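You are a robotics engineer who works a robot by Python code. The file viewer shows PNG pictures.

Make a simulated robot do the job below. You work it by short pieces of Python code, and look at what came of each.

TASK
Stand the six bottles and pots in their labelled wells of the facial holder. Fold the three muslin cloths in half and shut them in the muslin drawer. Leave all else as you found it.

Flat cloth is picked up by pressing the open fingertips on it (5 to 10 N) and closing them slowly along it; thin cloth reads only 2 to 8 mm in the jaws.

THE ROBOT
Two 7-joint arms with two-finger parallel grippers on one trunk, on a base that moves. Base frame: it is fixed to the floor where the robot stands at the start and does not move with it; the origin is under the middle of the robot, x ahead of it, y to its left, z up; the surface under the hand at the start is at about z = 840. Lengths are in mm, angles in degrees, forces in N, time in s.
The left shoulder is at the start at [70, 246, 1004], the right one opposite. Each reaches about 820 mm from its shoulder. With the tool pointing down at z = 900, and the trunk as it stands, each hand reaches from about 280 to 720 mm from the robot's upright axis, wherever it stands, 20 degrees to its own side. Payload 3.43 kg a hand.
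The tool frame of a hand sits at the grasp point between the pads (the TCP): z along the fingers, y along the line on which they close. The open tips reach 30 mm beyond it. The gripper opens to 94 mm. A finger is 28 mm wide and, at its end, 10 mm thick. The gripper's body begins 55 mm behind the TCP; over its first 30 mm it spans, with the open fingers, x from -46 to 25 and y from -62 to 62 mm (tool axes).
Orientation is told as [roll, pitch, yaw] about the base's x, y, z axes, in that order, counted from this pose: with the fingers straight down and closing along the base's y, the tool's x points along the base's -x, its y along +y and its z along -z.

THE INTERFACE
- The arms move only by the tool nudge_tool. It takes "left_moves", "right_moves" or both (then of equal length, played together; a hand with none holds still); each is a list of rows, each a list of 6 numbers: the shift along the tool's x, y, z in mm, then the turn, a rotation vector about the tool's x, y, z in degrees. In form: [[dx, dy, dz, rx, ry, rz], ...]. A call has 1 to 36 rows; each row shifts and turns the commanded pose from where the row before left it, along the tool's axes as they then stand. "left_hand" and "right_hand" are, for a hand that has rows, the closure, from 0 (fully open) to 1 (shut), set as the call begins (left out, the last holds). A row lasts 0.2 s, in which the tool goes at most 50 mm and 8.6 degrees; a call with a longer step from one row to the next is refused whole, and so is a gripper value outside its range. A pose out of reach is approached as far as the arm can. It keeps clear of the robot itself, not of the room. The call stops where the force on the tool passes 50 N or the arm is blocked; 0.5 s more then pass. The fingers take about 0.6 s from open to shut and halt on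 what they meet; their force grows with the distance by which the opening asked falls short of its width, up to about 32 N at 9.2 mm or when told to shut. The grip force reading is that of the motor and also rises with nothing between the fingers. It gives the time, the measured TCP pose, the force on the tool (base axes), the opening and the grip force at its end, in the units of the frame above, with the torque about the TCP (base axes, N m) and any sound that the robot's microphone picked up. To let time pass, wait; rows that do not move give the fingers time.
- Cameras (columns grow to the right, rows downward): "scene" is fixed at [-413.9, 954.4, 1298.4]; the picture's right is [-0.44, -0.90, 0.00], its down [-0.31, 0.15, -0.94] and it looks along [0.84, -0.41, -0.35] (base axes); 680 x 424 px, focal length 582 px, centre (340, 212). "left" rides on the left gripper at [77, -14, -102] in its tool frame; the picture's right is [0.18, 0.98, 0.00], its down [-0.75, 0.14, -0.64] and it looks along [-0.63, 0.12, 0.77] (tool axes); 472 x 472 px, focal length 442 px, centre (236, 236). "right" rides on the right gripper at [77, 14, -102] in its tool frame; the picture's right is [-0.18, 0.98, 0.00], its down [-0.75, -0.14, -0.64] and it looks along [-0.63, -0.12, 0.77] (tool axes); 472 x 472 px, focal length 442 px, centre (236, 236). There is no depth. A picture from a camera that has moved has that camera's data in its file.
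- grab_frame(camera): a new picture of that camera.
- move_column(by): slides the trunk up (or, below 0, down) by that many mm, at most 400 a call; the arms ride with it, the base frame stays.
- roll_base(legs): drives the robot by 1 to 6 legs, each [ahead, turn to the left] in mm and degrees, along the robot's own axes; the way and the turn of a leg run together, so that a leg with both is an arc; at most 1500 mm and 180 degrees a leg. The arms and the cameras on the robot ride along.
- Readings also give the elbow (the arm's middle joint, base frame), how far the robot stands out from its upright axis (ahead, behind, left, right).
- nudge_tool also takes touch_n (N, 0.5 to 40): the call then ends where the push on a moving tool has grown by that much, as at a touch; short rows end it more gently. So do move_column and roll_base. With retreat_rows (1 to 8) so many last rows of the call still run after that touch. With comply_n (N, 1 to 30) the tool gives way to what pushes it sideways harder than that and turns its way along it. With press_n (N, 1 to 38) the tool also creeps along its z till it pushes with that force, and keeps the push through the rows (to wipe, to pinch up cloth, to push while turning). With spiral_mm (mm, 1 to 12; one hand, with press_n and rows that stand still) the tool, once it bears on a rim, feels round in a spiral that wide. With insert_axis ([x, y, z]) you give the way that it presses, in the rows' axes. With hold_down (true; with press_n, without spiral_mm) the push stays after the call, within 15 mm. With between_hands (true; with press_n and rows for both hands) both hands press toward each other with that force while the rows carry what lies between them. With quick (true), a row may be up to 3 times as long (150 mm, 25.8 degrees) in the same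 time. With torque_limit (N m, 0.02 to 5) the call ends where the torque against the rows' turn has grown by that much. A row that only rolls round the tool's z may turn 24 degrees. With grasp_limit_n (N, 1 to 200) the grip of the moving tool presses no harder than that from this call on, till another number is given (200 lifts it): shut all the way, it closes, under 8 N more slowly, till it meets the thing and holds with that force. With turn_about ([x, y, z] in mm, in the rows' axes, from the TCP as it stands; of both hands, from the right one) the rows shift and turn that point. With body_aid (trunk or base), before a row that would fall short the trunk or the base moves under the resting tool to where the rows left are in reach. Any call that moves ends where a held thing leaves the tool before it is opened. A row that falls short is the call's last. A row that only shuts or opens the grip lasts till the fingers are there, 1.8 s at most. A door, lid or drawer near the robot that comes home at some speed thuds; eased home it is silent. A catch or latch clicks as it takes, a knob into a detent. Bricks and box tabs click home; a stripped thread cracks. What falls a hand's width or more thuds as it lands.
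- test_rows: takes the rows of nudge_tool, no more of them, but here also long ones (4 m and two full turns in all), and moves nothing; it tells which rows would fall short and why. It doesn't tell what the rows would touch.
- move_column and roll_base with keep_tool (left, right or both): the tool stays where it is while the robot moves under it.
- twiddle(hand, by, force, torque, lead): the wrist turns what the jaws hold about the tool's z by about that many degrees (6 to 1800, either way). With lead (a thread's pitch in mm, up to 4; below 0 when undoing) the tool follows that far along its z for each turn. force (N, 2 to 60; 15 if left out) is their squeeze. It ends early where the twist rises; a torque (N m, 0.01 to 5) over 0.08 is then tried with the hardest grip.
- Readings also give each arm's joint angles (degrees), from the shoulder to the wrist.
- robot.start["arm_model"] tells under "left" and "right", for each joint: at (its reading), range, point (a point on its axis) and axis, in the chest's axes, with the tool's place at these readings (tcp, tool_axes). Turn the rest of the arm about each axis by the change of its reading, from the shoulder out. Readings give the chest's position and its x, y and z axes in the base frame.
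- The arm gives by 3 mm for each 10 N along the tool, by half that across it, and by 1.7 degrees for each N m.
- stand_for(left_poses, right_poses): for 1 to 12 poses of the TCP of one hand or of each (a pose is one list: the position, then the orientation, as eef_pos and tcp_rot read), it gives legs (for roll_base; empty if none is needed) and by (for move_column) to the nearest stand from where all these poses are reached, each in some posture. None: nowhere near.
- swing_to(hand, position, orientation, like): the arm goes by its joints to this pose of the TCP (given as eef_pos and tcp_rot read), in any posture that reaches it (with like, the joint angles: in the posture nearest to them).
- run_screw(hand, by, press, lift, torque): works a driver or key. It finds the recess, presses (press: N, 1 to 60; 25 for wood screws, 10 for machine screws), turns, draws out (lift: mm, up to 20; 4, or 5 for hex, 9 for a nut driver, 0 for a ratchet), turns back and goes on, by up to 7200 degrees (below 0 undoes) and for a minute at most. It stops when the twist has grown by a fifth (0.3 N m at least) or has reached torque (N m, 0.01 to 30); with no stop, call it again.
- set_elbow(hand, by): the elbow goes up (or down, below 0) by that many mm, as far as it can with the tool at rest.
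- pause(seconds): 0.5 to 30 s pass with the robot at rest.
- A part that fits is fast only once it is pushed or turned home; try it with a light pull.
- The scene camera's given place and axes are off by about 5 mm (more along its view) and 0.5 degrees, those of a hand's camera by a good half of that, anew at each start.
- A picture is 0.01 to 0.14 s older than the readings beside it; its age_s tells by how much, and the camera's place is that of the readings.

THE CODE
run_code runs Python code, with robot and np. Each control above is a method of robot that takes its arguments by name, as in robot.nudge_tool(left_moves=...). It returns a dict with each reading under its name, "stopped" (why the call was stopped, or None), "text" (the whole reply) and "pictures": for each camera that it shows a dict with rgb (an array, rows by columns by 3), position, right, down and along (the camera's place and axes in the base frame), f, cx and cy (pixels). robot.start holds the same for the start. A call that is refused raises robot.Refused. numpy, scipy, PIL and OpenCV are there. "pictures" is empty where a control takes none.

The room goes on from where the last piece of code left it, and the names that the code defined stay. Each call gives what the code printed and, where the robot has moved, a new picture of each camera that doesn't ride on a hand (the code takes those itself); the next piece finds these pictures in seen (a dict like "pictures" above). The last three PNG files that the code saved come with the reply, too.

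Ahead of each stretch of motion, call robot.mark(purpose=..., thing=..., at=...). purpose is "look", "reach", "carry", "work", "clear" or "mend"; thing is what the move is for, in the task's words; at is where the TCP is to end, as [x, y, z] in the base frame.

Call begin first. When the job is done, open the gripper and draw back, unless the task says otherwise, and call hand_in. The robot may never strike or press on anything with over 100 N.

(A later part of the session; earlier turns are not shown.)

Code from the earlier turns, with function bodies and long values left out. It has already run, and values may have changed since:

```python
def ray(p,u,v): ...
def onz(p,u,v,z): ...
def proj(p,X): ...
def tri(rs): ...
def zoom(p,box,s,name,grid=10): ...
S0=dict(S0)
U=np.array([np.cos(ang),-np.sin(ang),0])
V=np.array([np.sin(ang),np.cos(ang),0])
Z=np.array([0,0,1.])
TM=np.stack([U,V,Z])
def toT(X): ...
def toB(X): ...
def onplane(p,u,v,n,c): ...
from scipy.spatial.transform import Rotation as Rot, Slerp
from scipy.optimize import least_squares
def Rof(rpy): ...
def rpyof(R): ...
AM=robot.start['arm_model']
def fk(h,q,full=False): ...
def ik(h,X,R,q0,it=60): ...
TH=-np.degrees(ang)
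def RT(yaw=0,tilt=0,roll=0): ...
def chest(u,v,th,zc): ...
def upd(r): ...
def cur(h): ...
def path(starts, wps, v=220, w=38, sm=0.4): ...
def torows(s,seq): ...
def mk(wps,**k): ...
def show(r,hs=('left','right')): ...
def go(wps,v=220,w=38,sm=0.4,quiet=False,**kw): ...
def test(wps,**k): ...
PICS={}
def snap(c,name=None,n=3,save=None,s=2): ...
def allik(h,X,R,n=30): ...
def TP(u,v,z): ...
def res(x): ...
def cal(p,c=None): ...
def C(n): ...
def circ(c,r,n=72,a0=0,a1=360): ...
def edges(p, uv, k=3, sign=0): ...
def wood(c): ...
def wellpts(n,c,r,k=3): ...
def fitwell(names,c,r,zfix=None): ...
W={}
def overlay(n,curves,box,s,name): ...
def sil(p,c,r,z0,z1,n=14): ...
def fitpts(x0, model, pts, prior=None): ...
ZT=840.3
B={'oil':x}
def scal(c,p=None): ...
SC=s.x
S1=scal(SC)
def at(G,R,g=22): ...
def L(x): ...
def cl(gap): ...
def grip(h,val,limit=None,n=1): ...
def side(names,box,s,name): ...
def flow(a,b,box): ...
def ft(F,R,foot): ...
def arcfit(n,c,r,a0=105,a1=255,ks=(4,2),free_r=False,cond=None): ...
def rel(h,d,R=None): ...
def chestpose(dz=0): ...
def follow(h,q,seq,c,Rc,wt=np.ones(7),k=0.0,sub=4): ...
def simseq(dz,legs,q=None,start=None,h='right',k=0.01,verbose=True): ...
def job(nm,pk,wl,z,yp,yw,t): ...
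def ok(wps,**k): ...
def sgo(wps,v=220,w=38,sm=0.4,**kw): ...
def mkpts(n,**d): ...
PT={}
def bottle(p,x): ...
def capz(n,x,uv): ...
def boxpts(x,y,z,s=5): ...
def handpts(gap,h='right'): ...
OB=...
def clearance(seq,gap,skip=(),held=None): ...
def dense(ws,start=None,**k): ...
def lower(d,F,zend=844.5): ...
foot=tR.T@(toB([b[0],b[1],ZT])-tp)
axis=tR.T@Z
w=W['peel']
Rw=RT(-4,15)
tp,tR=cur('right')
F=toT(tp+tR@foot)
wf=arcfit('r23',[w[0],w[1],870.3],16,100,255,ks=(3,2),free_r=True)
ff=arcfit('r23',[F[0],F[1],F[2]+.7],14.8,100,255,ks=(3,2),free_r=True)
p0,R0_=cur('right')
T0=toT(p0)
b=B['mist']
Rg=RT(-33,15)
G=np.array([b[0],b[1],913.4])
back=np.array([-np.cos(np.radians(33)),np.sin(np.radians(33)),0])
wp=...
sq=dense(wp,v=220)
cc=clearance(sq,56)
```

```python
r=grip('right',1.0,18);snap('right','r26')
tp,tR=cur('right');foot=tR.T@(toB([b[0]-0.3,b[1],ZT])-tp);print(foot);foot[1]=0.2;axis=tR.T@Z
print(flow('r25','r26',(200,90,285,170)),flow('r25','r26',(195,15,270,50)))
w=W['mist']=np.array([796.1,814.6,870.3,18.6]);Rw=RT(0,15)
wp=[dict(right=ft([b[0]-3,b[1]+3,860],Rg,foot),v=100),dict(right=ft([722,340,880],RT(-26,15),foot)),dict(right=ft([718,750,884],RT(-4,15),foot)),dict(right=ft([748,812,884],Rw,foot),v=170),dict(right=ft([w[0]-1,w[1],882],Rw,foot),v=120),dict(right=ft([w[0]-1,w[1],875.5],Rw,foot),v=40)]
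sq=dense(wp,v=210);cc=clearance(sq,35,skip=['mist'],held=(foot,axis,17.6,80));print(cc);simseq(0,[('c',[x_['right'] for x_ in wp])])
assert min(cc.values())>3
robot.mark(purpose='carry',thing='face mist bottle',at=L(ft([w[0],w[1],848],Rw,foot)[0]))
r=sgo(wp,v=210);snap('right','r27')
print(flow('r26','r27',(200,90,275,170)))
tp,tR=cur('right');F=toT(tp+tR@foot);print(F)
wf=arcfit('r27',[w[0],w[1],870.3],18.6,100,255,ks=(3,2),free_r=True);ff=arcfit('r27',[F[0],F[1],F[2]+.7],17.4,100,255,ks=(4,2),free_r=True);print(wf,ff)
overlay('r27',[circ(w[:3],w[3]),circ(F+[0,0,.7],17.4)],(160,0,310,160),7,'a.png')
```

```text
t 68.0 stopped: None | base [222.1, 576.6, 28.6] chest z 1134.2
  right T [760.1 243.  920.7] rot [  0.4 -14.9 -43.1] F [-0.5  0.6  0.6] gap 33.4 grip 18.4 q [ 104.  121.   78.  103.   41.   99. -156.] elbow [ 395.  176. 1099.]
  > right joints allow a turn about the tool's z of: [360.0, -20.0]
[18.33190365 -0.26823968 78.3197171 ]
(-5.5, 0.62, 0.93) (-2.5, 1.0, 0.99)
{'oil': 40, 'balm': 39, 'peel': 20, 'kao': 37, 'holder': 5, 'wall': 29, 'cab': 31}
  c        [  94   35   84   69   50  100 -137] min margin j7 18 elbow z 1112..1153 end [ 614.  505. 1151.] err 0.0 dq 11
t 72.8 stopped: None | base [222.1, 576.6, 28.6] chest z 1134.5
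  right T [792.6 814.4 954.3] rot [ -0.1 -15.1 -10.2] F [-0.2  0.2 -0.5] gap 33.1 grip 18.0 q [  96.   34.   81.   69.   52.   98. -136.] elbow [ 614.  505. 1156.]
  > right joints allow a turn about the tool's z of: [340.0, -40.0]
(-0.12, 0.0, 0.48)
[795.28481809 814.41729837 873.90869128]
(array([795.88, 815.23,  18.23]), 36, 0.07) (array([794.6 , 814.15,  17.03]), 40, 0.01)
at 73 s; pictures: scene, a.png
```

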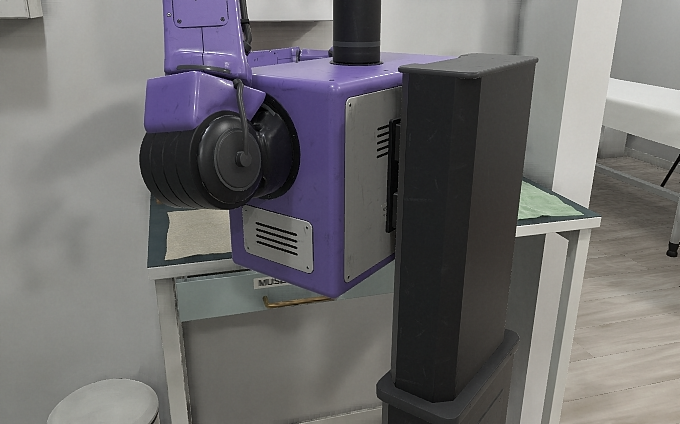

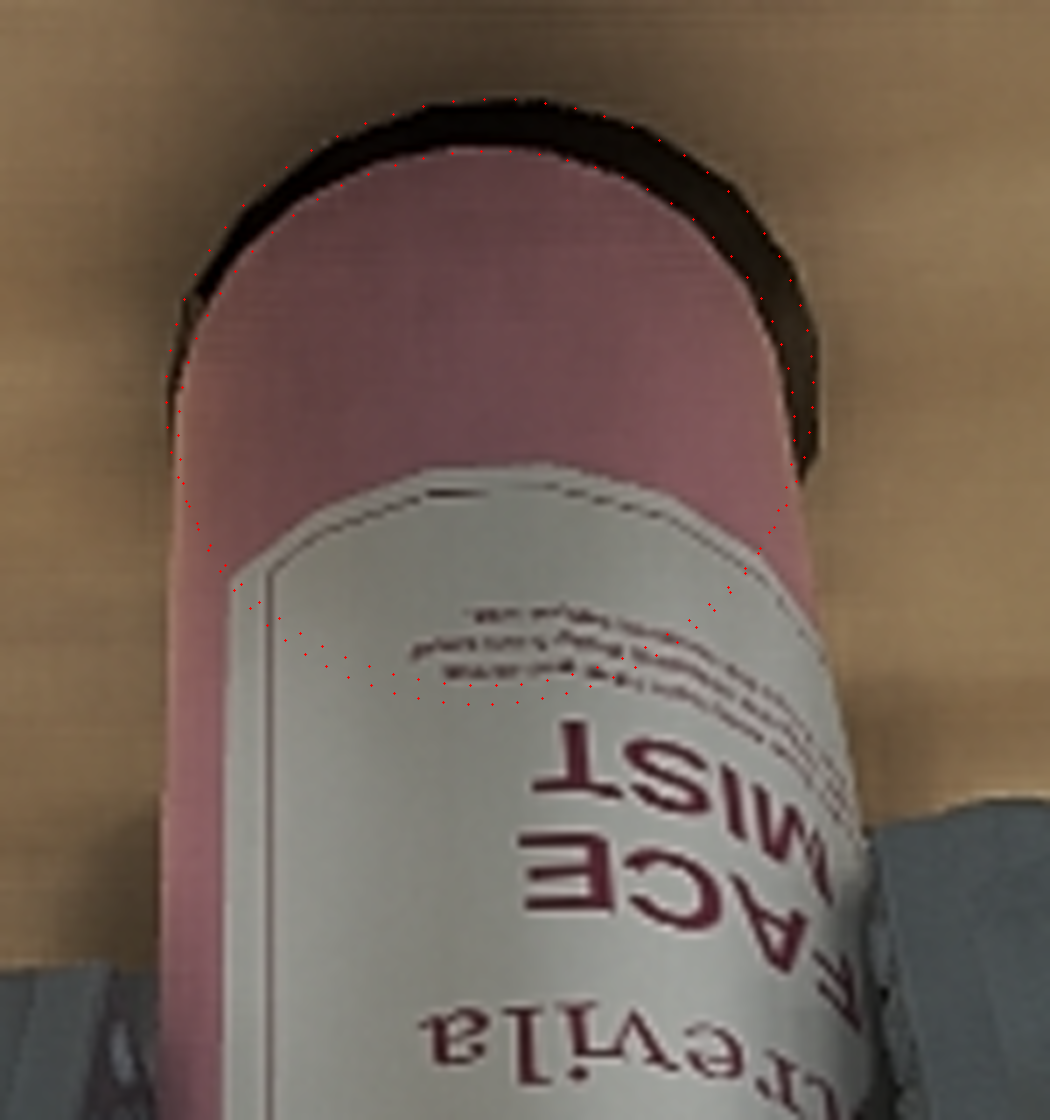

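```python
F2=lower([1.2,1.0],F,845.5);snap('right','r28',save='a.png')
```

```text
t 75.0 stopped: None | base [222.1, 576.6, 28.6] chest z 1135.4
  right T [793.9 815.  928.3] rot [  0.  -15.1 -10.2] F [0.1 0.  4.6] gap 33.1 grip 18.0 q [  92.   34.   83.   68.   50.   96. -135.] elbow [ 614.  507. 1140.]
  > right joints allow a turn about the tool's z of: [340.0, -40.0]
foot [796.6 815.2 847.9]
at 75 s; pictures: scene, a.png
```

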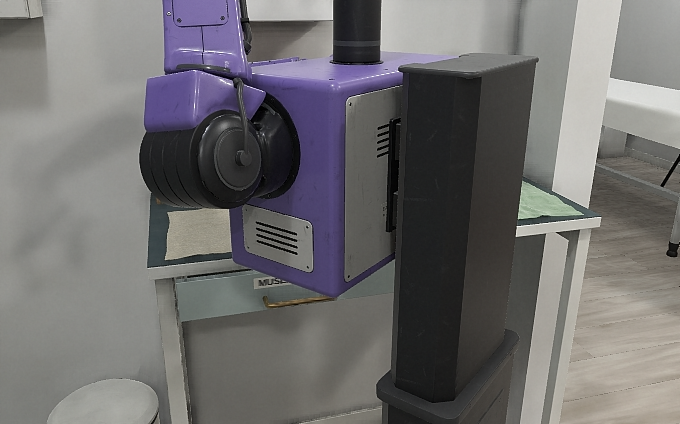

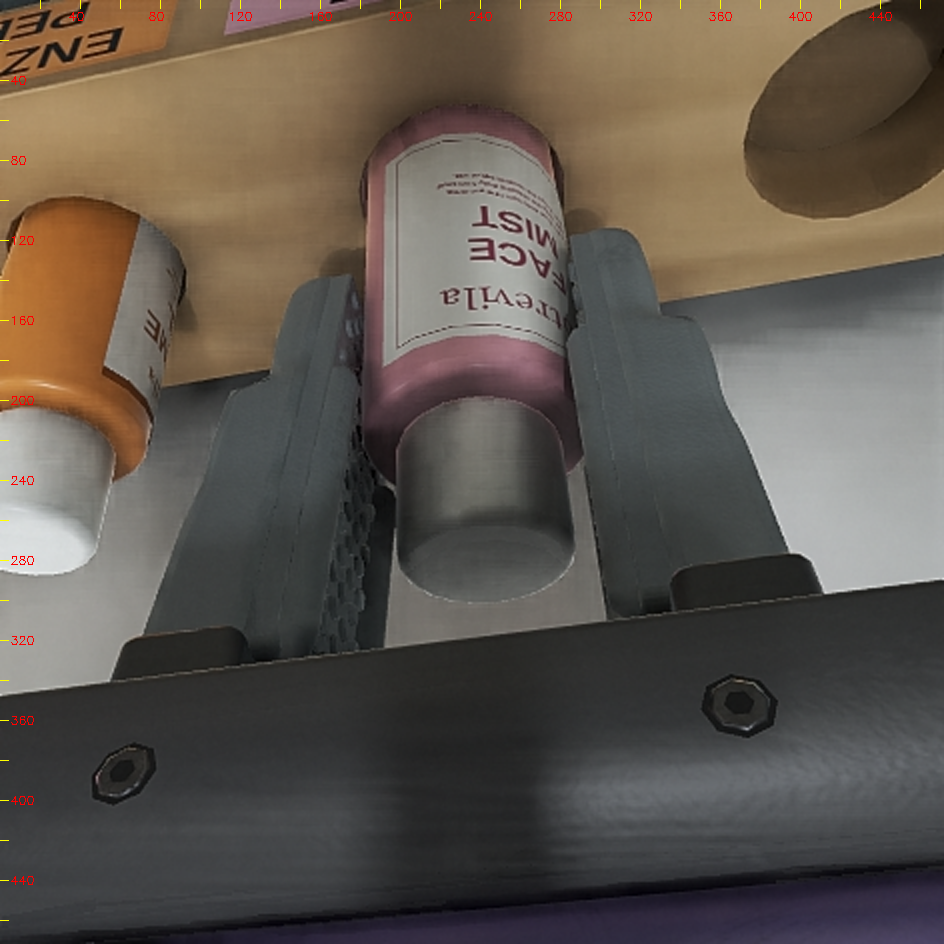

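```python
print(fitwell(['r28'],[795.5,886.5,870.3],20.4,870.3))
OB['mist']=(796.4,815,17.6,947.5)
robot.mark(purpose='clear',thing='face mist bottle',at=L(cur('right')[0]))
r=grip('right',cl(56))
p0,R0_=cur('right');T0=toT(p0)
Rg=RT(-45,15);G=np.array([765,54,916]);back=np.array([-np.cos(np.radians(45)),np.sin(np.radians(45)),0])
wp=[dict(right=(TP(T0[0]-40,T0[1],T0[2]+14),R0_),v=130),dict(right=(TP(718,785,952),R0_)),dict(right=(TP(700,300,950),RT(-30,15))),dict(right=at(G+back*58+[0,0,14],Rg,12))]
sq=dense(wp,v=230);cc=clearance(sq,56);print(cc,clearance([at(G,Rg,12)],56));simseq(0,[('c',[x_['right'] for x_ in wp]),('pk',[at(G,Rg,12)])])
assert min(cc.values())>5
robot.mark(purpose='reach',thing='cleansing gel bottle',at=L(at(G,Rg,12)[0]))
r=sgo(wp,v=230);snap('right','r29',save='a.png');zoom(PICS['r29'],(180,70,330,320),6,'b.png')
```

```text
(array([795.6, 886.6, 870.3,  20.9]), {'r28': 45}, 0.09)
t 76.5 stopped: None | base [222.1, 576.6, 28.6] chest z 1135.3
  right T [794.  815.1 928. ] rot [ -0.1 -15.1 -10.1] F [-0.   0.2  0.9] gap 56.2 grip 0.0 q [  92.   34.   83.   68.   50.   96. -135.] elbow [ 614.  507. 1140.]
  > right joints allow a turn about the tool's z of: [340.0, -40.0]
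{'oil': 42, 'balm': 44, 'peel': 9, 'mist': 9, 'gel': 28, 'kao': 38, 'holder': 26, 'wall': 30} {'gel': 8, 'wall': 24, 'side': 13}
  c        [  98  129   87   90   45   98 -166] min margin j7 6 elbow z 1098..1168 end [ 353.  168. 1112.] err 0.0 dq 11
  pk       [  97  119   84   71   51   92 -171] min margin j7 1 elbow z 1114..1118 end [ 403.  176. 1118.] err 0.0 dq 7
t 81.0 stopped: None | base [222.1, 576.6, 28.6] chest z 1133.7
  right T [722.1  96.7 940.8] rot [ -0.1 -15.1 -55. ] F [-0.4  0.2  0.4] gap 56.2 grip 0.0 q [  99.  129.   87.   90.   43.   99. -166.] elbow [ 354.  168. 1107.]
  > right joints allow a turn about the tool's z of: [360.0, -10.0]
at 81 s; pictures: scene, a.png, b.png
```

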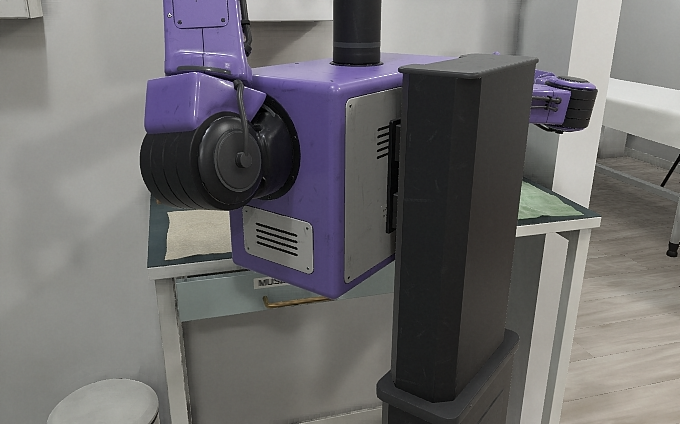

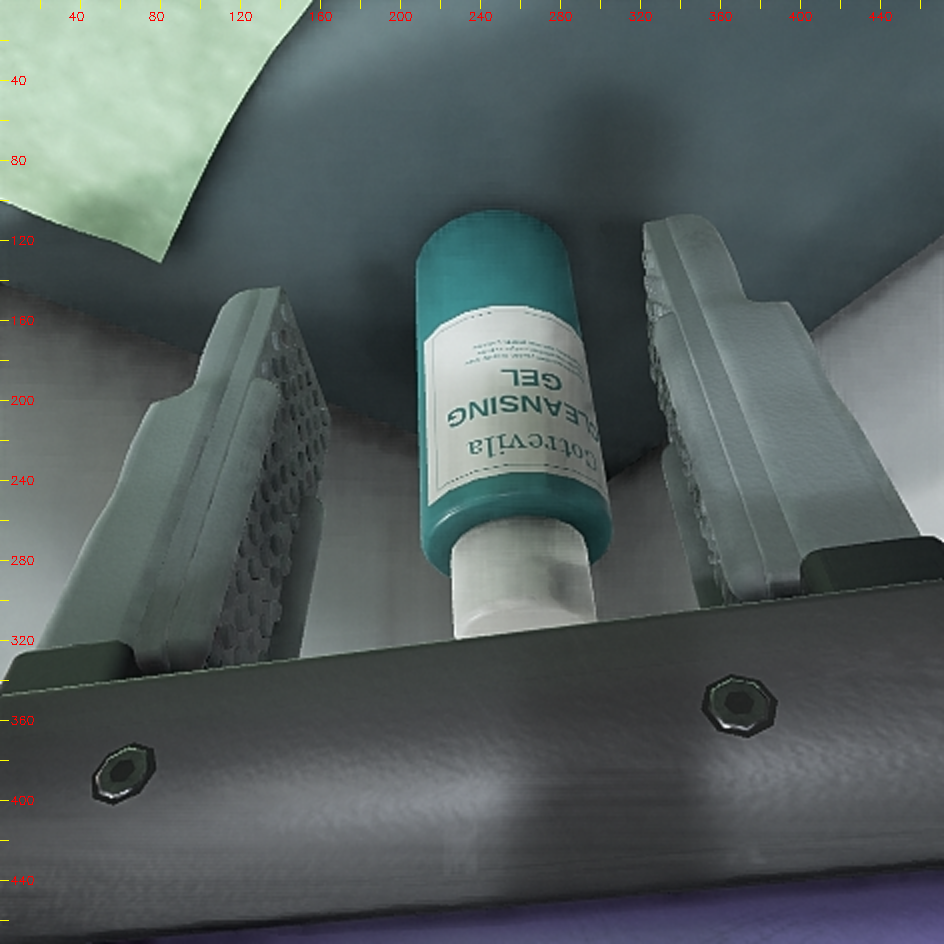

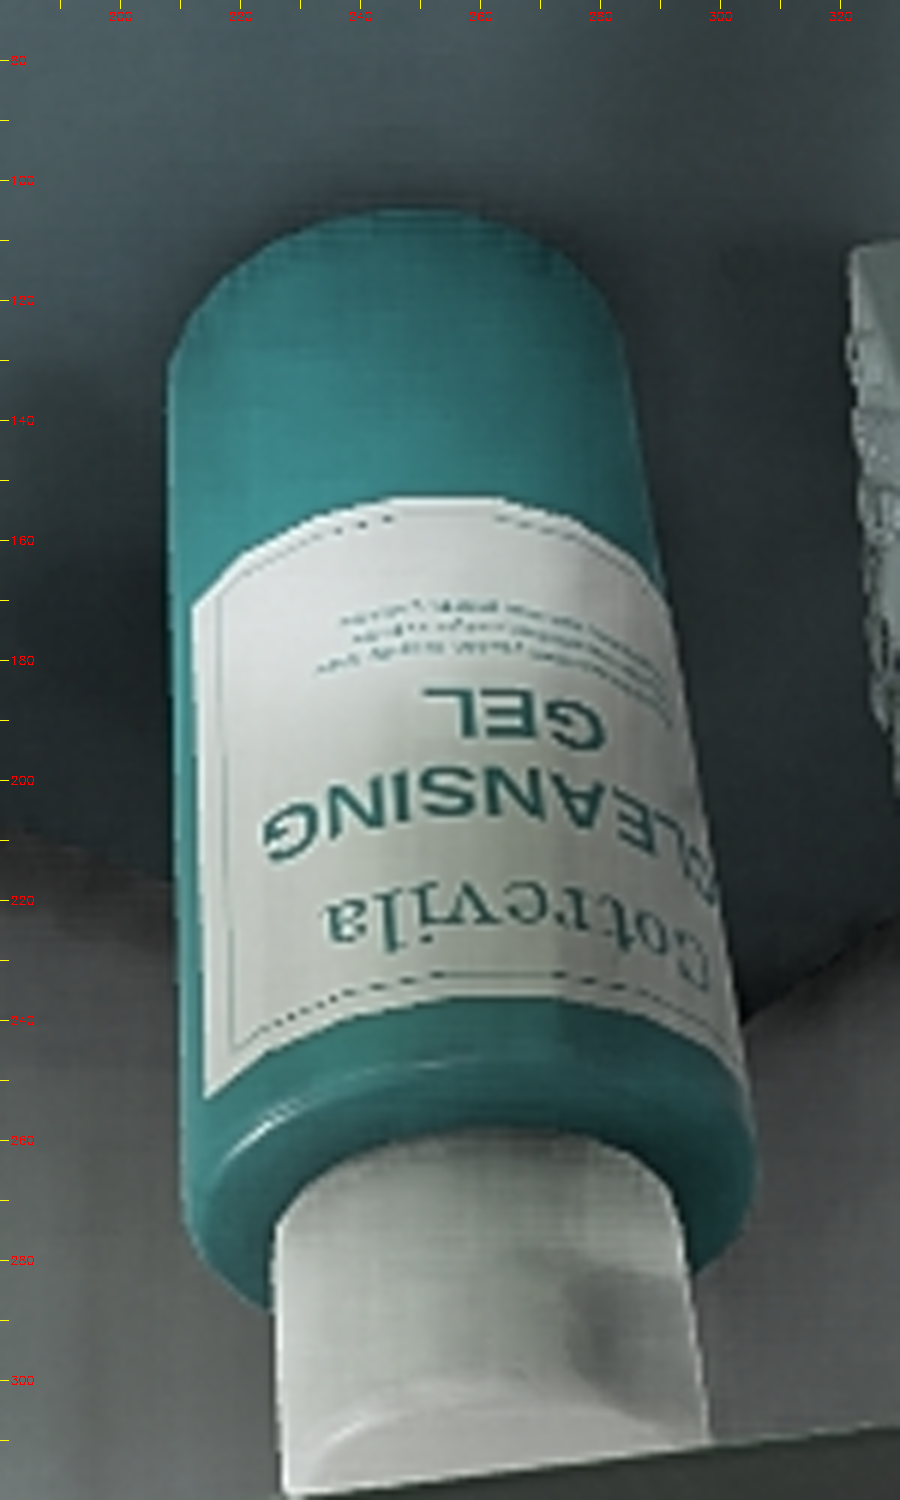

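```python
PT['gel']=mkpts('r29',foot=[(248,104.6),(230,108.5),(215,118.5),(209,129),(266,108),(279,117.5)],bR=[(207.8,140),(208.6,200),(210.3,268)],bL=[(284.5,132),(290,166),(305.5,258)],cR=[(225.5,277),(227,315)],cL=[(293,274),(298.3,308)])
x,f=fitpts([765,54,19.5,13,948],bottle,PT['gel'],lambda x:[x[4]-948]);print(x.round(1),f.round(1),'cap bottom',capz('r29',x,(264,258)),'top',capz('r29',x,(266,302)))
b=B['gel']=x;OB['gel']=(x[0],x[1],x[2],950)
Rg=RT(-48,15);G=np.array([b[0],b[1],913]);back=np.array([-np.cos(np.radians(48)),np.sin(np.radians(48)),0])
wp=[dict(right=at(G+back*28+[0,0,6],Rg,13),v=110),dict(right=at(G,Rg,13),v=80)]
cc=clearance(dense(wp),56);print(cc);simseq(0,[('c',[x_['right'] for x_ in wp])])
assert min(cc.values())>4
r=sgo(wp);snap('right','r30',save='a.png')
overlay('r30',list(bottle(C('r30'),b).values()),(150,0,330,320),4,'b.png')
```

```text
[763.2  54.5  20.1  14.  948. ] [-0.1 -0.2  0.5  0.8 -0.2 -0.3  0.7  0.6 -0.3  0.8  0.7 -0.1 -0.6 -0.8
 -0.4 -1.   0. ] cap bottom 926.3014208298448 top 945.1801172208308
{'gel': 8, 'wall': 25, 'side': 15}
  c        [  94  119   85   72   52   91 -167] min margin j7 5 elbow z 1121..1123 end [ 403.  176. 1123.] err 0.0 dq 7
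t 82.7 stopped: None | base [222.1, 576.6, 28.6] chest z 1133.7
  right T [761.6  57.4 925.8] rot [ -0.1 -14.8 -58.1] F [-0.1 -0.1  0.5] gap 56.2 grip 0.1 q [ 101.  120.   83.   72.   46.   95. -169.] elbow [ 404.  178. 1107.]
  > right joints allow a turn about the tool's z of: [360.0, 0.0]
at 83 s; pictures: scene, a.png, b.png
```

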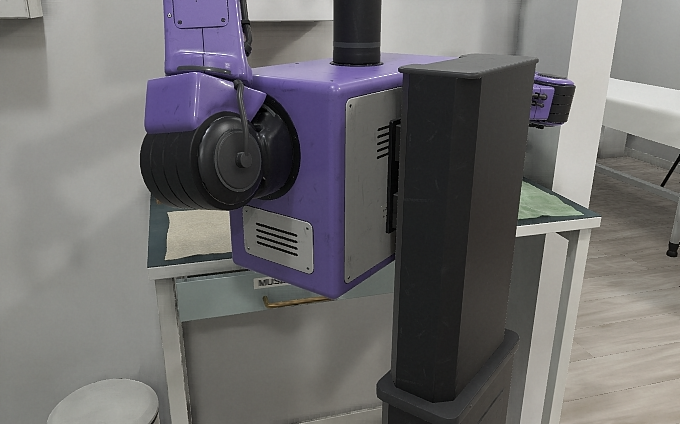

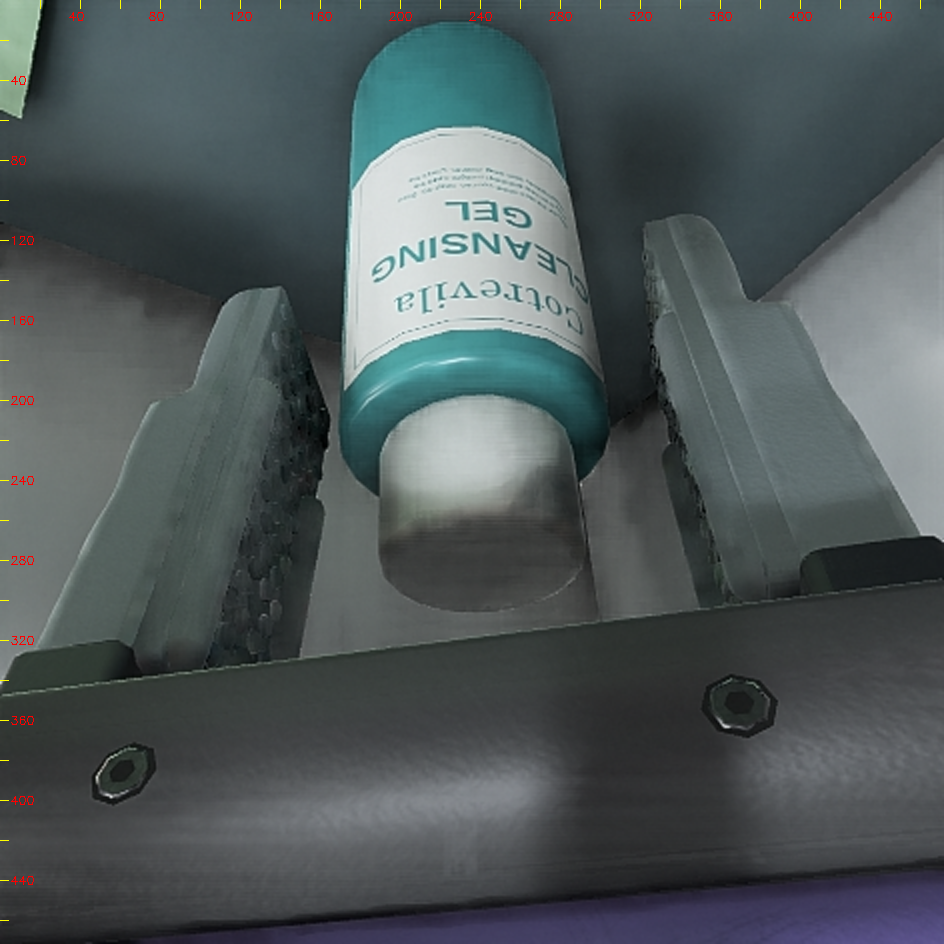

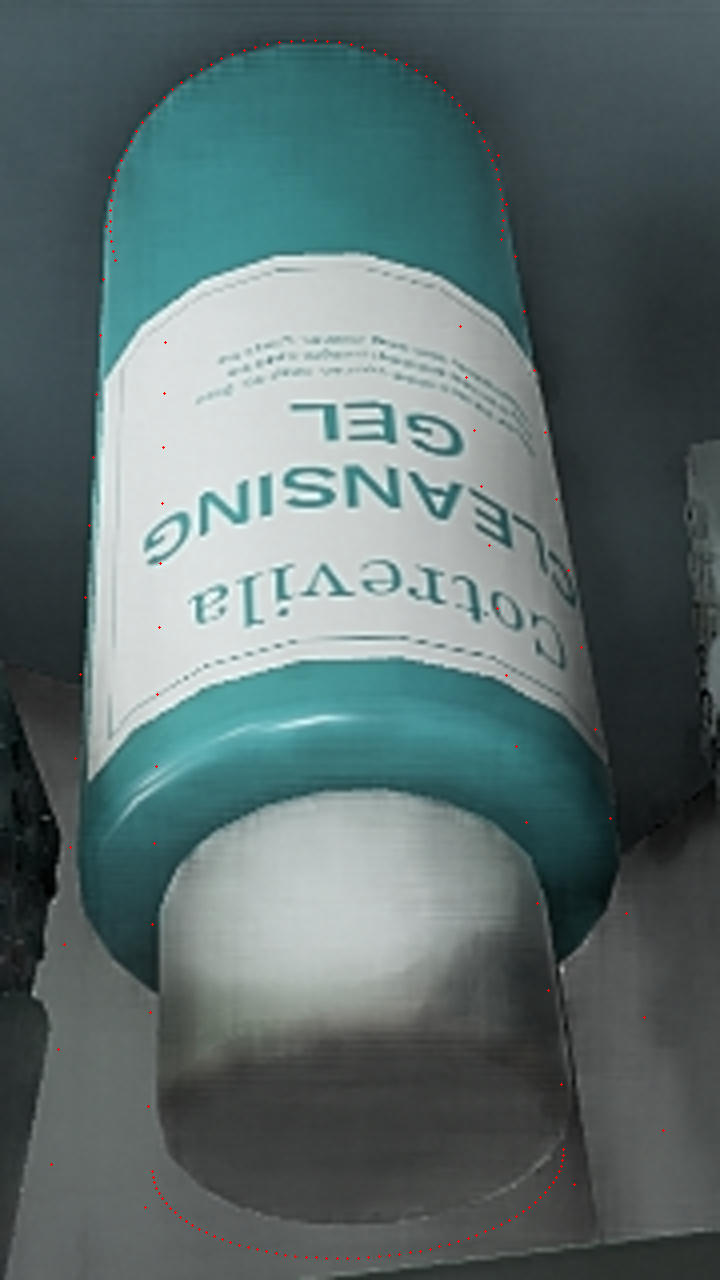

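```python
r=grip('right',1.0,18);snap('right','r31')
tp,tR=cur('right');foot=tR.T@(toB([b[0],b[1],ZT])-tp);print(foot);foot[1]=0.0;axis=tR.T@Z
print(flow('r30','r31',(195,90,280,170)))
w=W['gel']=np.array([795.7,886.8,870.3,21.0]);Rw=RT(3,15)
wp=[dict(right=ft([b[0]-5,b[1]+6,858],Rg,foot),v=100),dict(right=ft([715,200,880],RT(-38,15),foot)),dict(right=ft([712,820,886],RT(-2,15),foot)),dict(right=ft([745,884,886],Rw,foot),v=170),dict(right=ft([w[0],w[1],882],Rw,foot),v=120),dict(right=ft([w[0],w[1],875.5],Rw,foot),v=40)]
sq=dense(wp,v=215);cc=clearance(sq,40,skip=['gel'],held=(foot,axis,20,86));print(cc);simseq(0,[('c',[x_['right'] for x_ in wp])])
assert min(cc.values())>3
robot.mark(purpose='carry',thing='cleansing gel bottle',at=L(ft([w[0],w[1],848],Rw,foot)[0]))
r=sgo(wp,v=215);snap('right','r32')
print(flow('r31','r32',(195,90,275,170)))
tp,tR=cur('right');F=toT(tp+tR@foot);print(F)
wf=arcfit('r32',[w[0],w[1],870.3],21,100,260,ks=(3,2),free_r=True);ff=arcfit('r32',[F[0],F[1],F[2]+.7],19.8,100,260,ks=(4,2),free_r=True);print(wf,ff)
overlay('r32',[circ(w[:3],w[3]),circ(F+[0,0,.7],19.8)],(155,0,305,160),7,'a.png')
```

```text
t 84.1 stopped: None | base [222.1, 576.6, 28.6] chest z 1133.7
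  right T [761.   57.4 925.4] rot [ -0.1 -14.9 -58.1] F [-0.1 -0.1  0.8] gap 38.4 grip 18.5 q [ 101.  120.   83.   72.   46.   95. -169.] elbow [ 403.  177. 1107.]
  > right joints allow a turn about the tool's z of: [360.0, 0.0]
[18.3193124  -0.19079067 83.1870221 ]
(2.62, 1.75, 0.9)
{'balm': 43, 'mist': 14, 'kao': 41, 'holder': 5, 'wall': 25, 'side': 16, 'cab': 39}
  c        [  92   18   88   47   47  101 -146] min margin j7 5 elbow z 1119..1146 end [ 588.  586. 1142.] err 0.0 dq 14
t 89.7 stopped: None | base [222.1, 576.6, 28.6] chest z 1134.9
  right T [791.  887.1 959.3] rot [ -0.2 -15.1  -7.2] F [ 0.3  0.6 -0.3] gap 38.2 grip 18.0 q [  93.   18.   86.   48.   50.  100. -145.] elbow [ 587.  586. 1146.]
  > right joints allow a turn about the tool's z of: [340.0, -30.0]
(-0.12, 0.0, 0.89)
[795.0038342  887.02018534 874.21343274]
(array([795.93, 886.86,  21.17]), 40, 0.09) (array([794.71, 886.91,  19.51]), 40, 0.09)
at 90 s; pictures: scene, a.png
```

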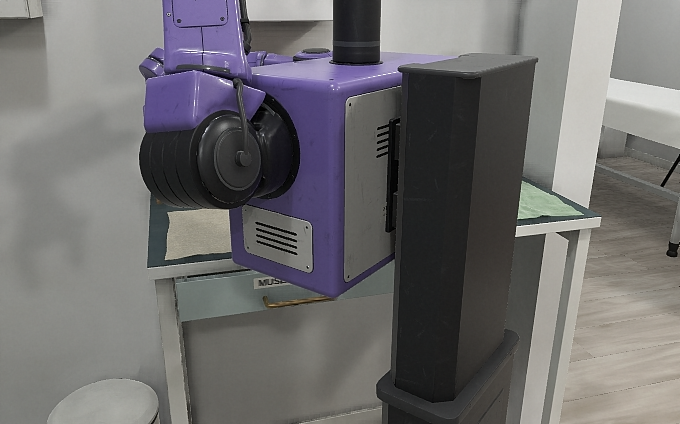

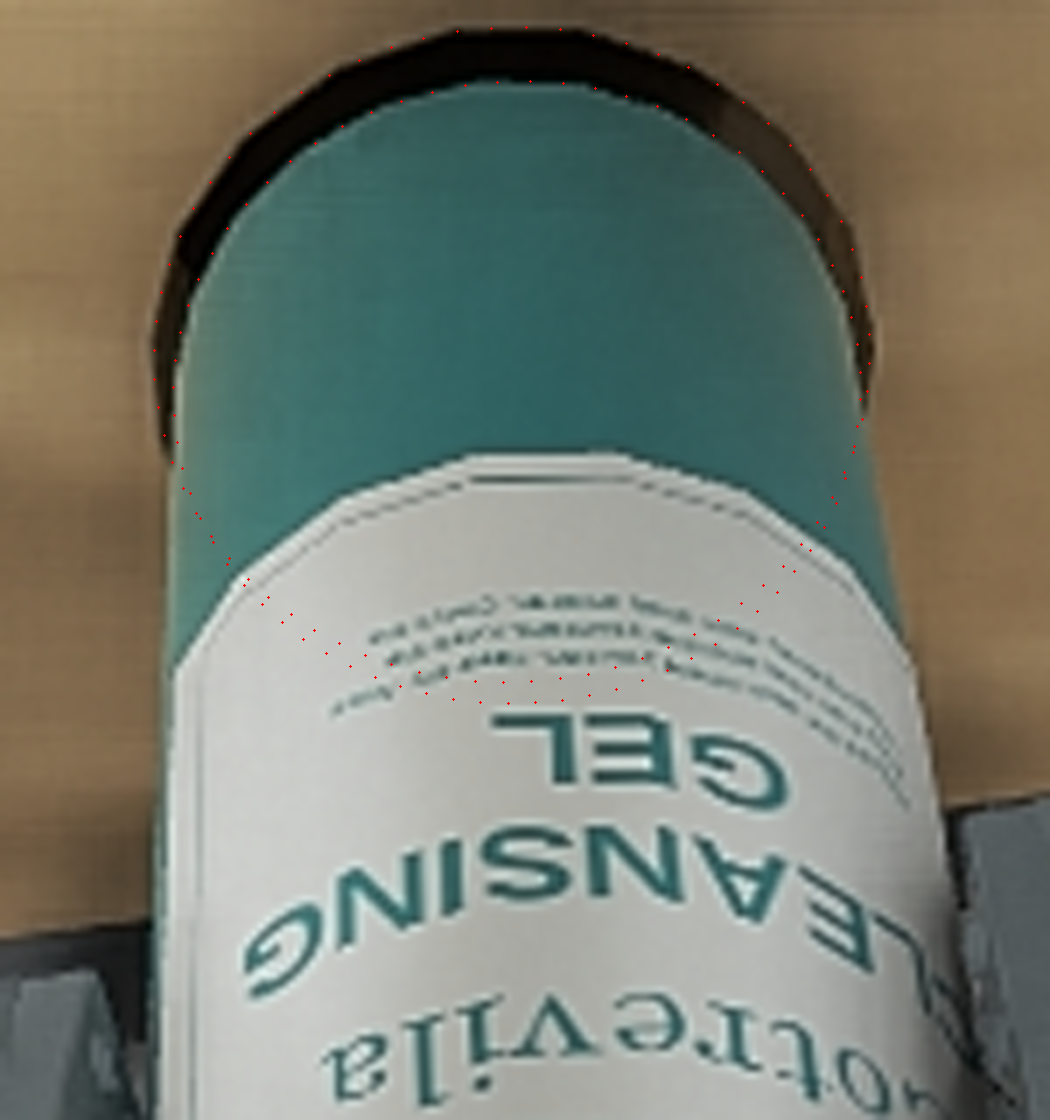

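```python
F2=lower([0.8,-0.1],F,846);snap('right','r33',save='a.png')
```

```text
t 91.5 stopped: None | base [222.1, 576.6, 28.6] chest z 1135.0
  right T [792.3 886.6 932.8] rot [ -0.1 -15.2  -7.2] F [0.6 0.1 3. ] gap 38.2 grip 17.9 q [  90.   18.   86.   47.   50.   97. -143.] elbow [ 587.  587. 1133.]
  > right joints allow a turn about the tool's z of: [340.0, -30.0]
foot [796.4 886.7 847.7]
at 92 s; pictures: scene, a.png
```

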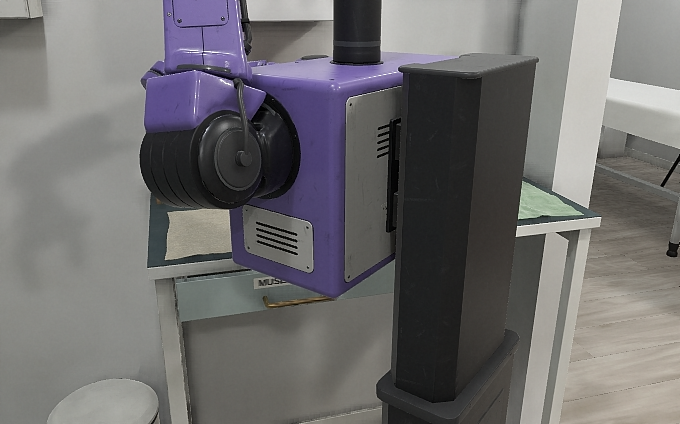

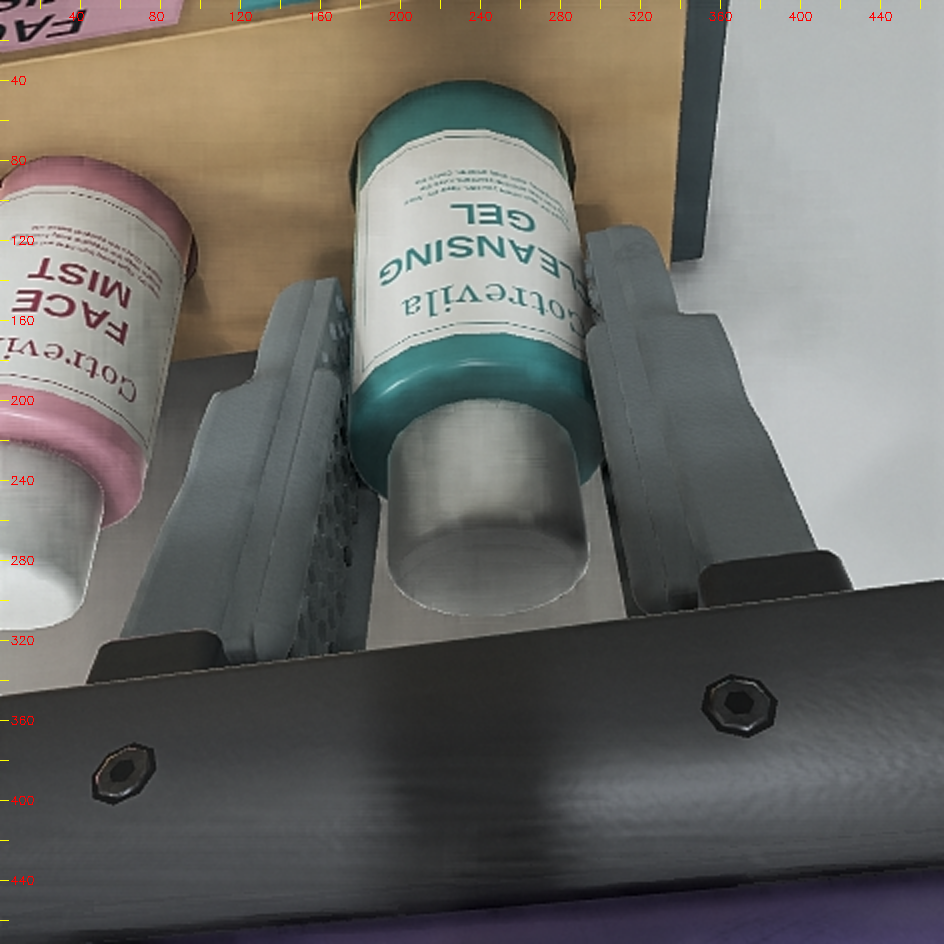

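```python
s2=scal(SC,PICS['s2']);bx,by,bh=222.1,576.6,28.4;Rb=Rot.from_euler('z',bh,degrees=True).as_matrix();ob=np.array([bx,by,0])
def sym(a,b):
    s=least_squares(lambda x:np.r_[proj(s2,ob+Rb@[x[0],x[1],x[2]])-a,proj(s2,ob+Rb@[x[0],-x[1],x[2]])-b],[-100,100,900]);return s.x.round(),s.fun.round(1)
for n,a,b_ in [('top back',(472,141),(533,112)),('top front',(396,129),(463,105)),('stage back',(455,418),(520,335))]:
    print(n,sym(np.array(a),np.array(b_)))
def onY(uv,y): return (Rb.T@(onplane(s2,*uv,Rb[:,1],Rb[:,1]@ob+y)-ob)).round()
for y in(90,110,130):
    print(y,'stage front',onY((376,384),y),'stage body front',onY((382,420),y),'chest fb',onY((238,349),y),'chest bb',onY((334,394),y),'chest top back',onY((335,207),y))
print('drawer')
for n,uv in dict(TL=(176,283),BL=(180.5,322),TR=(407.8,255.2),BR=(405.8,290.3),rootL=(265,297.7),rootR=(331.3,289)).items(): print(n,toT(onplane(S1,*uv,U,408.5)).round())
for uv in[(268,305.7),(335,296)]: print('bar',toT(onz(S1,*uv,755.2)).round())
print('edge bottom',toT(onplane(S1,300,262.5,U,418)).round(),toT(onplane(S1,300,250.5,U,418)).round())
zoom(PICS['l0'],(280,150,400,270),8,'a.png');zoom(S0,(240,270,350,320),12,'b.png',5)
```

```text
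top back (array([-153.,   93., 1159.]), array([-0.2, -0.4,  0.2,  0.5]))
top front (array([ -62.,   87., 1159.]), array([-0.2, -0.6,  0.2,  0.7]))
stage back (array([-168.,  108.,  837.]), array([-0.1, -0.1,  0.1,  0.1]))
90 stage front [-49.  90. 821.] stage body front [-60.  90. 769.] chest fb [205.  90. 774.] chest bb [ 19.  90. 774.] chest top back [  18.   90. 1051.]
110 stage front [-61. 110. 838.] stage body front [-72. 110. 788.] chest fb [184. 110. 793.] chest bb [  4. 110. 793.] chest top back [   3.  110. 1060.]
130 stage front [-73. 130. 856.] stage body front [-83. 130. 807.] chest fb [162. 130. 812.] chest bb [-11. 130. 813.] chest top back [ -11.  130. 1069.]
drawer
TL [408. 892. 808.]
BL [408. 891. 728.]
TR [409. 446. 809.]
BR [408. 446. 731.]
rootL [408. 734. 755.]
rootR [409. 603. 756.]
bar [377. 733. 755.]
bar [380. 604. 755.]
edge bottom [418. 663. 816.] [418. 662. 841.]
at 92 s; pictures: a.png, b.png
```

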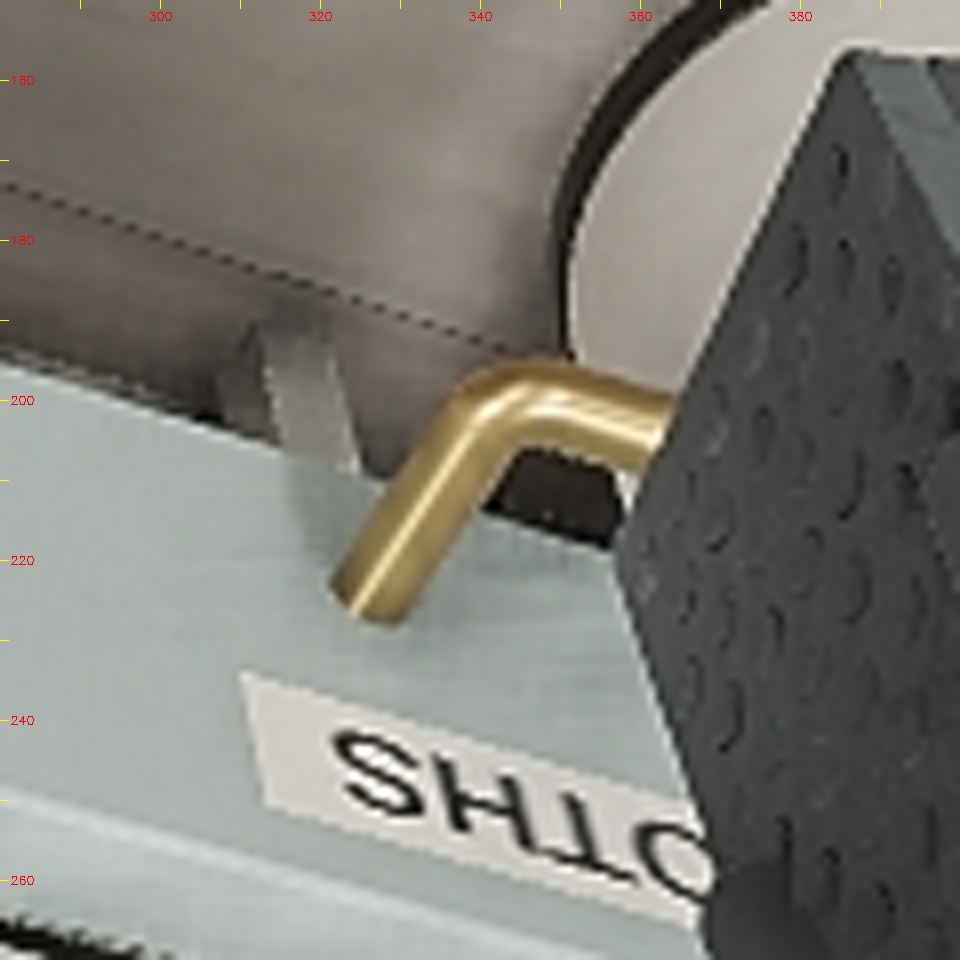

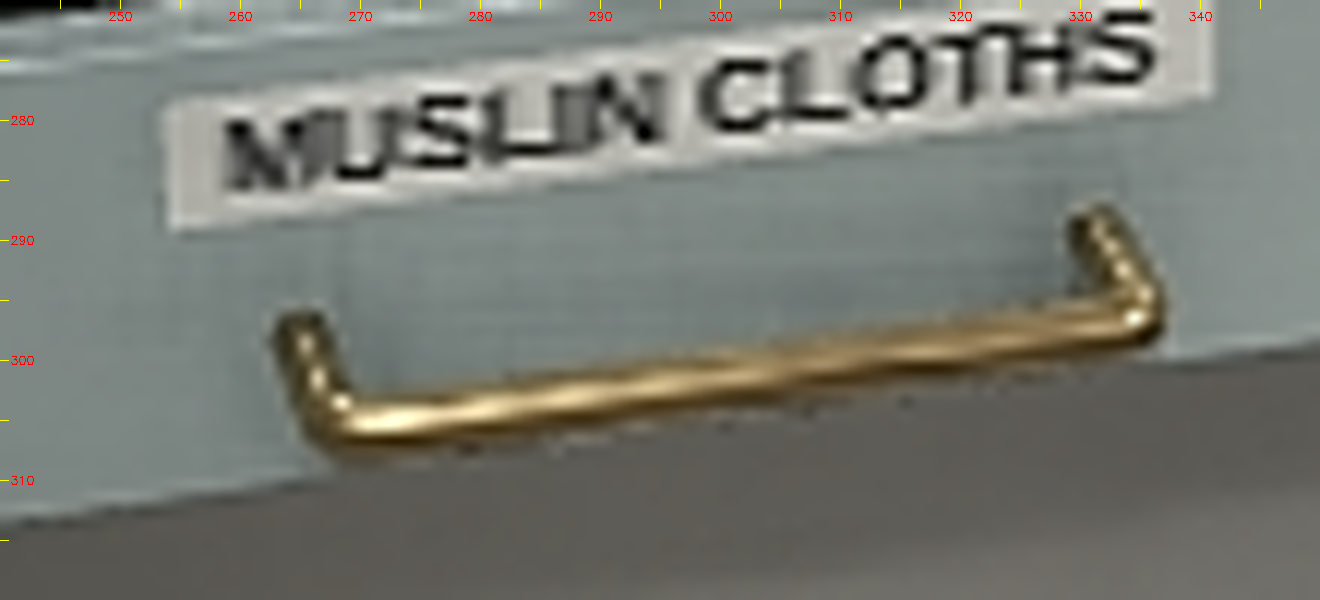

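```python
def RC(t=0,phi=0):
    # fingers closing along u (camera on the left), tool tilted forward by t, leaning right by phi
    return Rot.from_rotvec(-np.radians(t)*V).as_matrix()@Rot.from_rotvec(-np.radians(phi)*U).as_matrix()@RT(-90,0)
print(TM@RC(25,0),'\n',TM@RC(80,35))
def tip(u,v,z,R): return (TP(u,v,z)-30*R[:,2],R)
def asif(stand,pose):
    u0,v0,th=stand;c,Rc=chestpose();Rs=Rot.from_euler('z',TH+th,degrees=True).as_matrix();o=TP(u0,v0,c[2])
    M=Rc@Rs.T;return (c+M@(pose[0]-o),M@pose[1])
def testas(stand,**hands):
    kw={}
    for h,ps in hands.items(): kw[h+'_moves']=torows(cur(h),[asif(stand,p_) for p_ in ps])
    return robot.test_rows(**kw)['text']
for stand in[(-35,616,0),(-20,616,0)]:
  for t in(15,25):
    def seqh(v,vd): return [tip(520,v,960,RC()),tip(564,v,840,RC()),tip(564,v,955,RC()),tip(390,vd,950,RC()),tip(390,vd,840,RC(5)),tip(280,vd,750,RC(t)),tip(245,vd,760,RC(t)),tip(300,vd,900,RC()),tip(564,v-309,900,RC()),tip(564,v-309,840,RC())]
    print(stand,t);print(testas(stand,left=seqh(881,760),right=seqh(660,539)))
```

```text
[[-3.84003029e-17  9.06307787e-01  4.22618262e-01]
 [ 1.00000000e+00  8.28928144e-17  1.91267293e-17]
 [-8.62884628e-18  4.22618262e-01 -9.06307787e-01]] 
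 [[ 5.64862521e-01  1.73648178e-01  8.06707284e-01]
 [ 8.19152044e-01  9.45420276e-17 -5.73576436e-01]
 [-9.96005029e-02  9.84807753e-01 -1.42244260e-01]]
(-35, 616, 0) 15
left hand would fall short: row 6, 7, 8 (row 6: the arm would meet the robot's body; short by 93.0 mm and 6.0 degrees; another posture of the arm reaches the last pose; with body_aid the robot looks for a place from which the rows are in reach)
(-35, 616, 0) 25
left hand would fall short: row 6, 7, 8 (row 6: the arm would meet the robot's body; short by 111.0 mm and 15.0 degrees; another posture of the arm reaches the last pose; with body_aid the robot looks for a place from which the rows are in reach)
(-20, 616, 0) 15
left hand would fall short: row 6, 7, 8 (row 6: the arm would meet the robot's body; short by 98.0 mm and 6.0 degrees; another posture of the arm reaches the last pose; with body_aid the robot looks for a place from which the rows are in reach)
(-20, 616, 0) 25
left hand would fall short: row 6, 7, 8, 9 (row 6: the arm would meet the robot's body; short by 114.0 mm and 15.0 degrees; another posture of the arm reaches the last pose; with body_aid the robot looks for a place from which the rows are in reach)
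right hand would fall short: row 7 (row 7: the arm would meet the robot's body; short by 3.0 mm and 0.0 degrees; another posture of the arm reaches the last pose; with body_aid the robot looks for a place from which the rows are in reach)
at 92 s; pictures: scene
```

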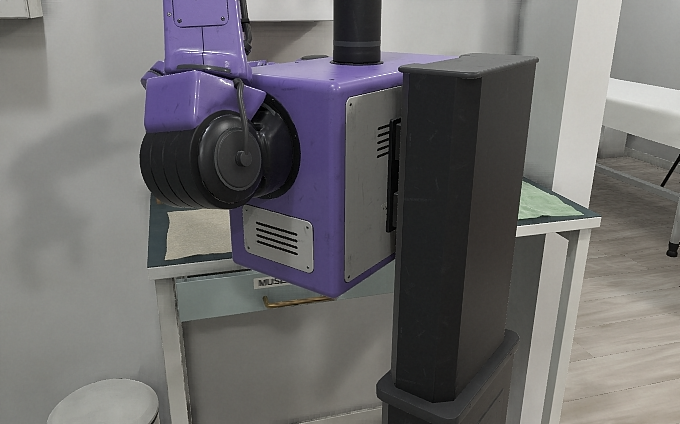

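```python
def standpose(stand,zc=1135):
    u0,v0,th=stand;return TP(u0,v0,zc),Rot.from_euler('z',TH+th,degrees=True).as_matrix()
def chestgap(pts_chest,wr):
    # least distance of forearm and hand axis from the chest box and column, chest axes
    o=[]
    for lo,hi in[((-15,-138,-188),(157,138,67)),((-170,-108,-1000),(-58,108,155))]:
        d=np.maximum(np.maximum(np.array(lo)-pts_chest,pts_chest-np.array(hi)),0);o.append((np.linalg.norm(d,axis=1)-wr).min())
    return min(o)
def simst(h,stand,q,s,legs,k=0.005,zc=1135):
    c,Rc=standpose(stand,zc);rg=np.array(AM[h]['range'])
    for nm,ws in legs:
        seq=path({'r':s},[dict(r=w_) for w_ in ws])['r'];o=follow(h,q,seq,c,Rc,k=k);q=o[-1][0];s=seq[-1];Q=np.array([a[0] for a in o]);E=np.array([a[1] for a in o])
        m=np.minimum(Q-rg[:,0],rg[:,1]-Q).min(0);g=[]
        for qq in Q:
            x,r_,pts,axs=fk(h,qq,True);t=np.linspace(0,1,8)[:,None];g.append(chestgap(np.vstack([pts[3]*(1-t)+pts[5]*t,pts[5]*(1-t)+(x-55*r_[:,2])*t]),np.r_[np.full(8,45),np.full(8,55)]))
        print(f'  {nm:7s}',q.round().astype(int),'margin j%d %.0f'%(m.argmin()+1,m.min()),'elbow zmin %.0f'%E[:,2].min(),E[-1].round(),'err %.1f'%max(a[2] for a in o),'dq %.0f'%(np.abs(np.diff(Q,axis=0)).max() if len(Q)>1 else 0),'body %.0f'%min(g))
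    return q,s
SB=(-34,580,3.2);c,Rc=standpose(SB)
for t,phi in[(70,35),(55,35),(80,30)]:
    Rh=RC(t,phi);pre=at([378,700,755],Rh,70);print('t,phi',t,phi,toT(pre[0]).round())
    sols=[s_ for s_ in allik('left',Rc.T@(pre[0]-c),Rc.T@Rh,24) if s_[0][0]>-20]
    for q,e in sols: print(' ',q.round(),toT(c+Rc@e).round())
```

```text
t,phi 70 35 [324. 740. 775.]
  [  92.   35.   13.  125.  -85.   88. -141.] [ 256. 1002. 1116.]
  [ 20.  70.  98. 125. 110. -35.  54.] [  53. 1095. 1019.]
  [ 77.  59.  35. 125. 126. -62.  71.] [ 163. 1077. 1074.]
  [  96.    6.    1.  125.  -81.  114. -137.] [ 309.  878. 1136.]
  [146. 133. -21. 125.  56.   0.  68.] [ -80. 1027.  947.]
  [147. 133. -21. 125. 109.  -0.  15.] [ -80. 1028.  948.]
t,phi 55 35 [331. 740. 788.]
  [ 52.  74.  72. 131. 142. -29.  40.] [  87. 1104. 1062.]
  [ 99.  52.  20. 131. 141. -53.  75.] [ 197. 1063. 1136.]
  [ 100.   50.   19.  131.  -68.   54. -131.] [ 203. 1057. 1141.]
  [ 108.    8.    1.  131.  -70.   90. -115.] [ 301.  885. 1196.]
  [ 148.  135.  -15.  131. -132.  -26.  -79.] [ -77. 1022.  941.]
  [  69.   71.   54.  131.  -57.   34. -148.] [ 109. 1101. 1078.]
  [-15.  65. 144. 131.  -9.  18. 152.] [  -5. 1084.  996.]
t,phi 80 30 [318. 735. 766.]
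  [ 24.  65.  87. 120. 109. -54.  57.] [  68. 1082.  998.]
  [144. 142. -22. 120.  34. -12.  82.] [-104.  993.  930.]
  [ 58.  58.  49. 120. 124. -73.  66.] [ 145. 1071. 1028.]
  [  83.   30.   17.  120.  -92.  107. -157.] [ 263.  982. 1074.]
  [  87.    4.    3.  120.  -88.  133. -157.] [ 307.  866. 1092.]
  [150. 132. -32. 120.  69. -21.  58.] [ -69. 1029.  944.]
  [  64.   55.   42.  120.  -95.   77. -155.] [ 164. 1063. 1035.]
  [  87.   -7.   -2.  120. -152. -144.  138.] [ 309.  812. 1092.]
  [ 150.  133.  -31.  120. -122.   20. -131.] [ -71. 1028.  943.]
at 92 s; pictures: none, as the robot has not moved
```

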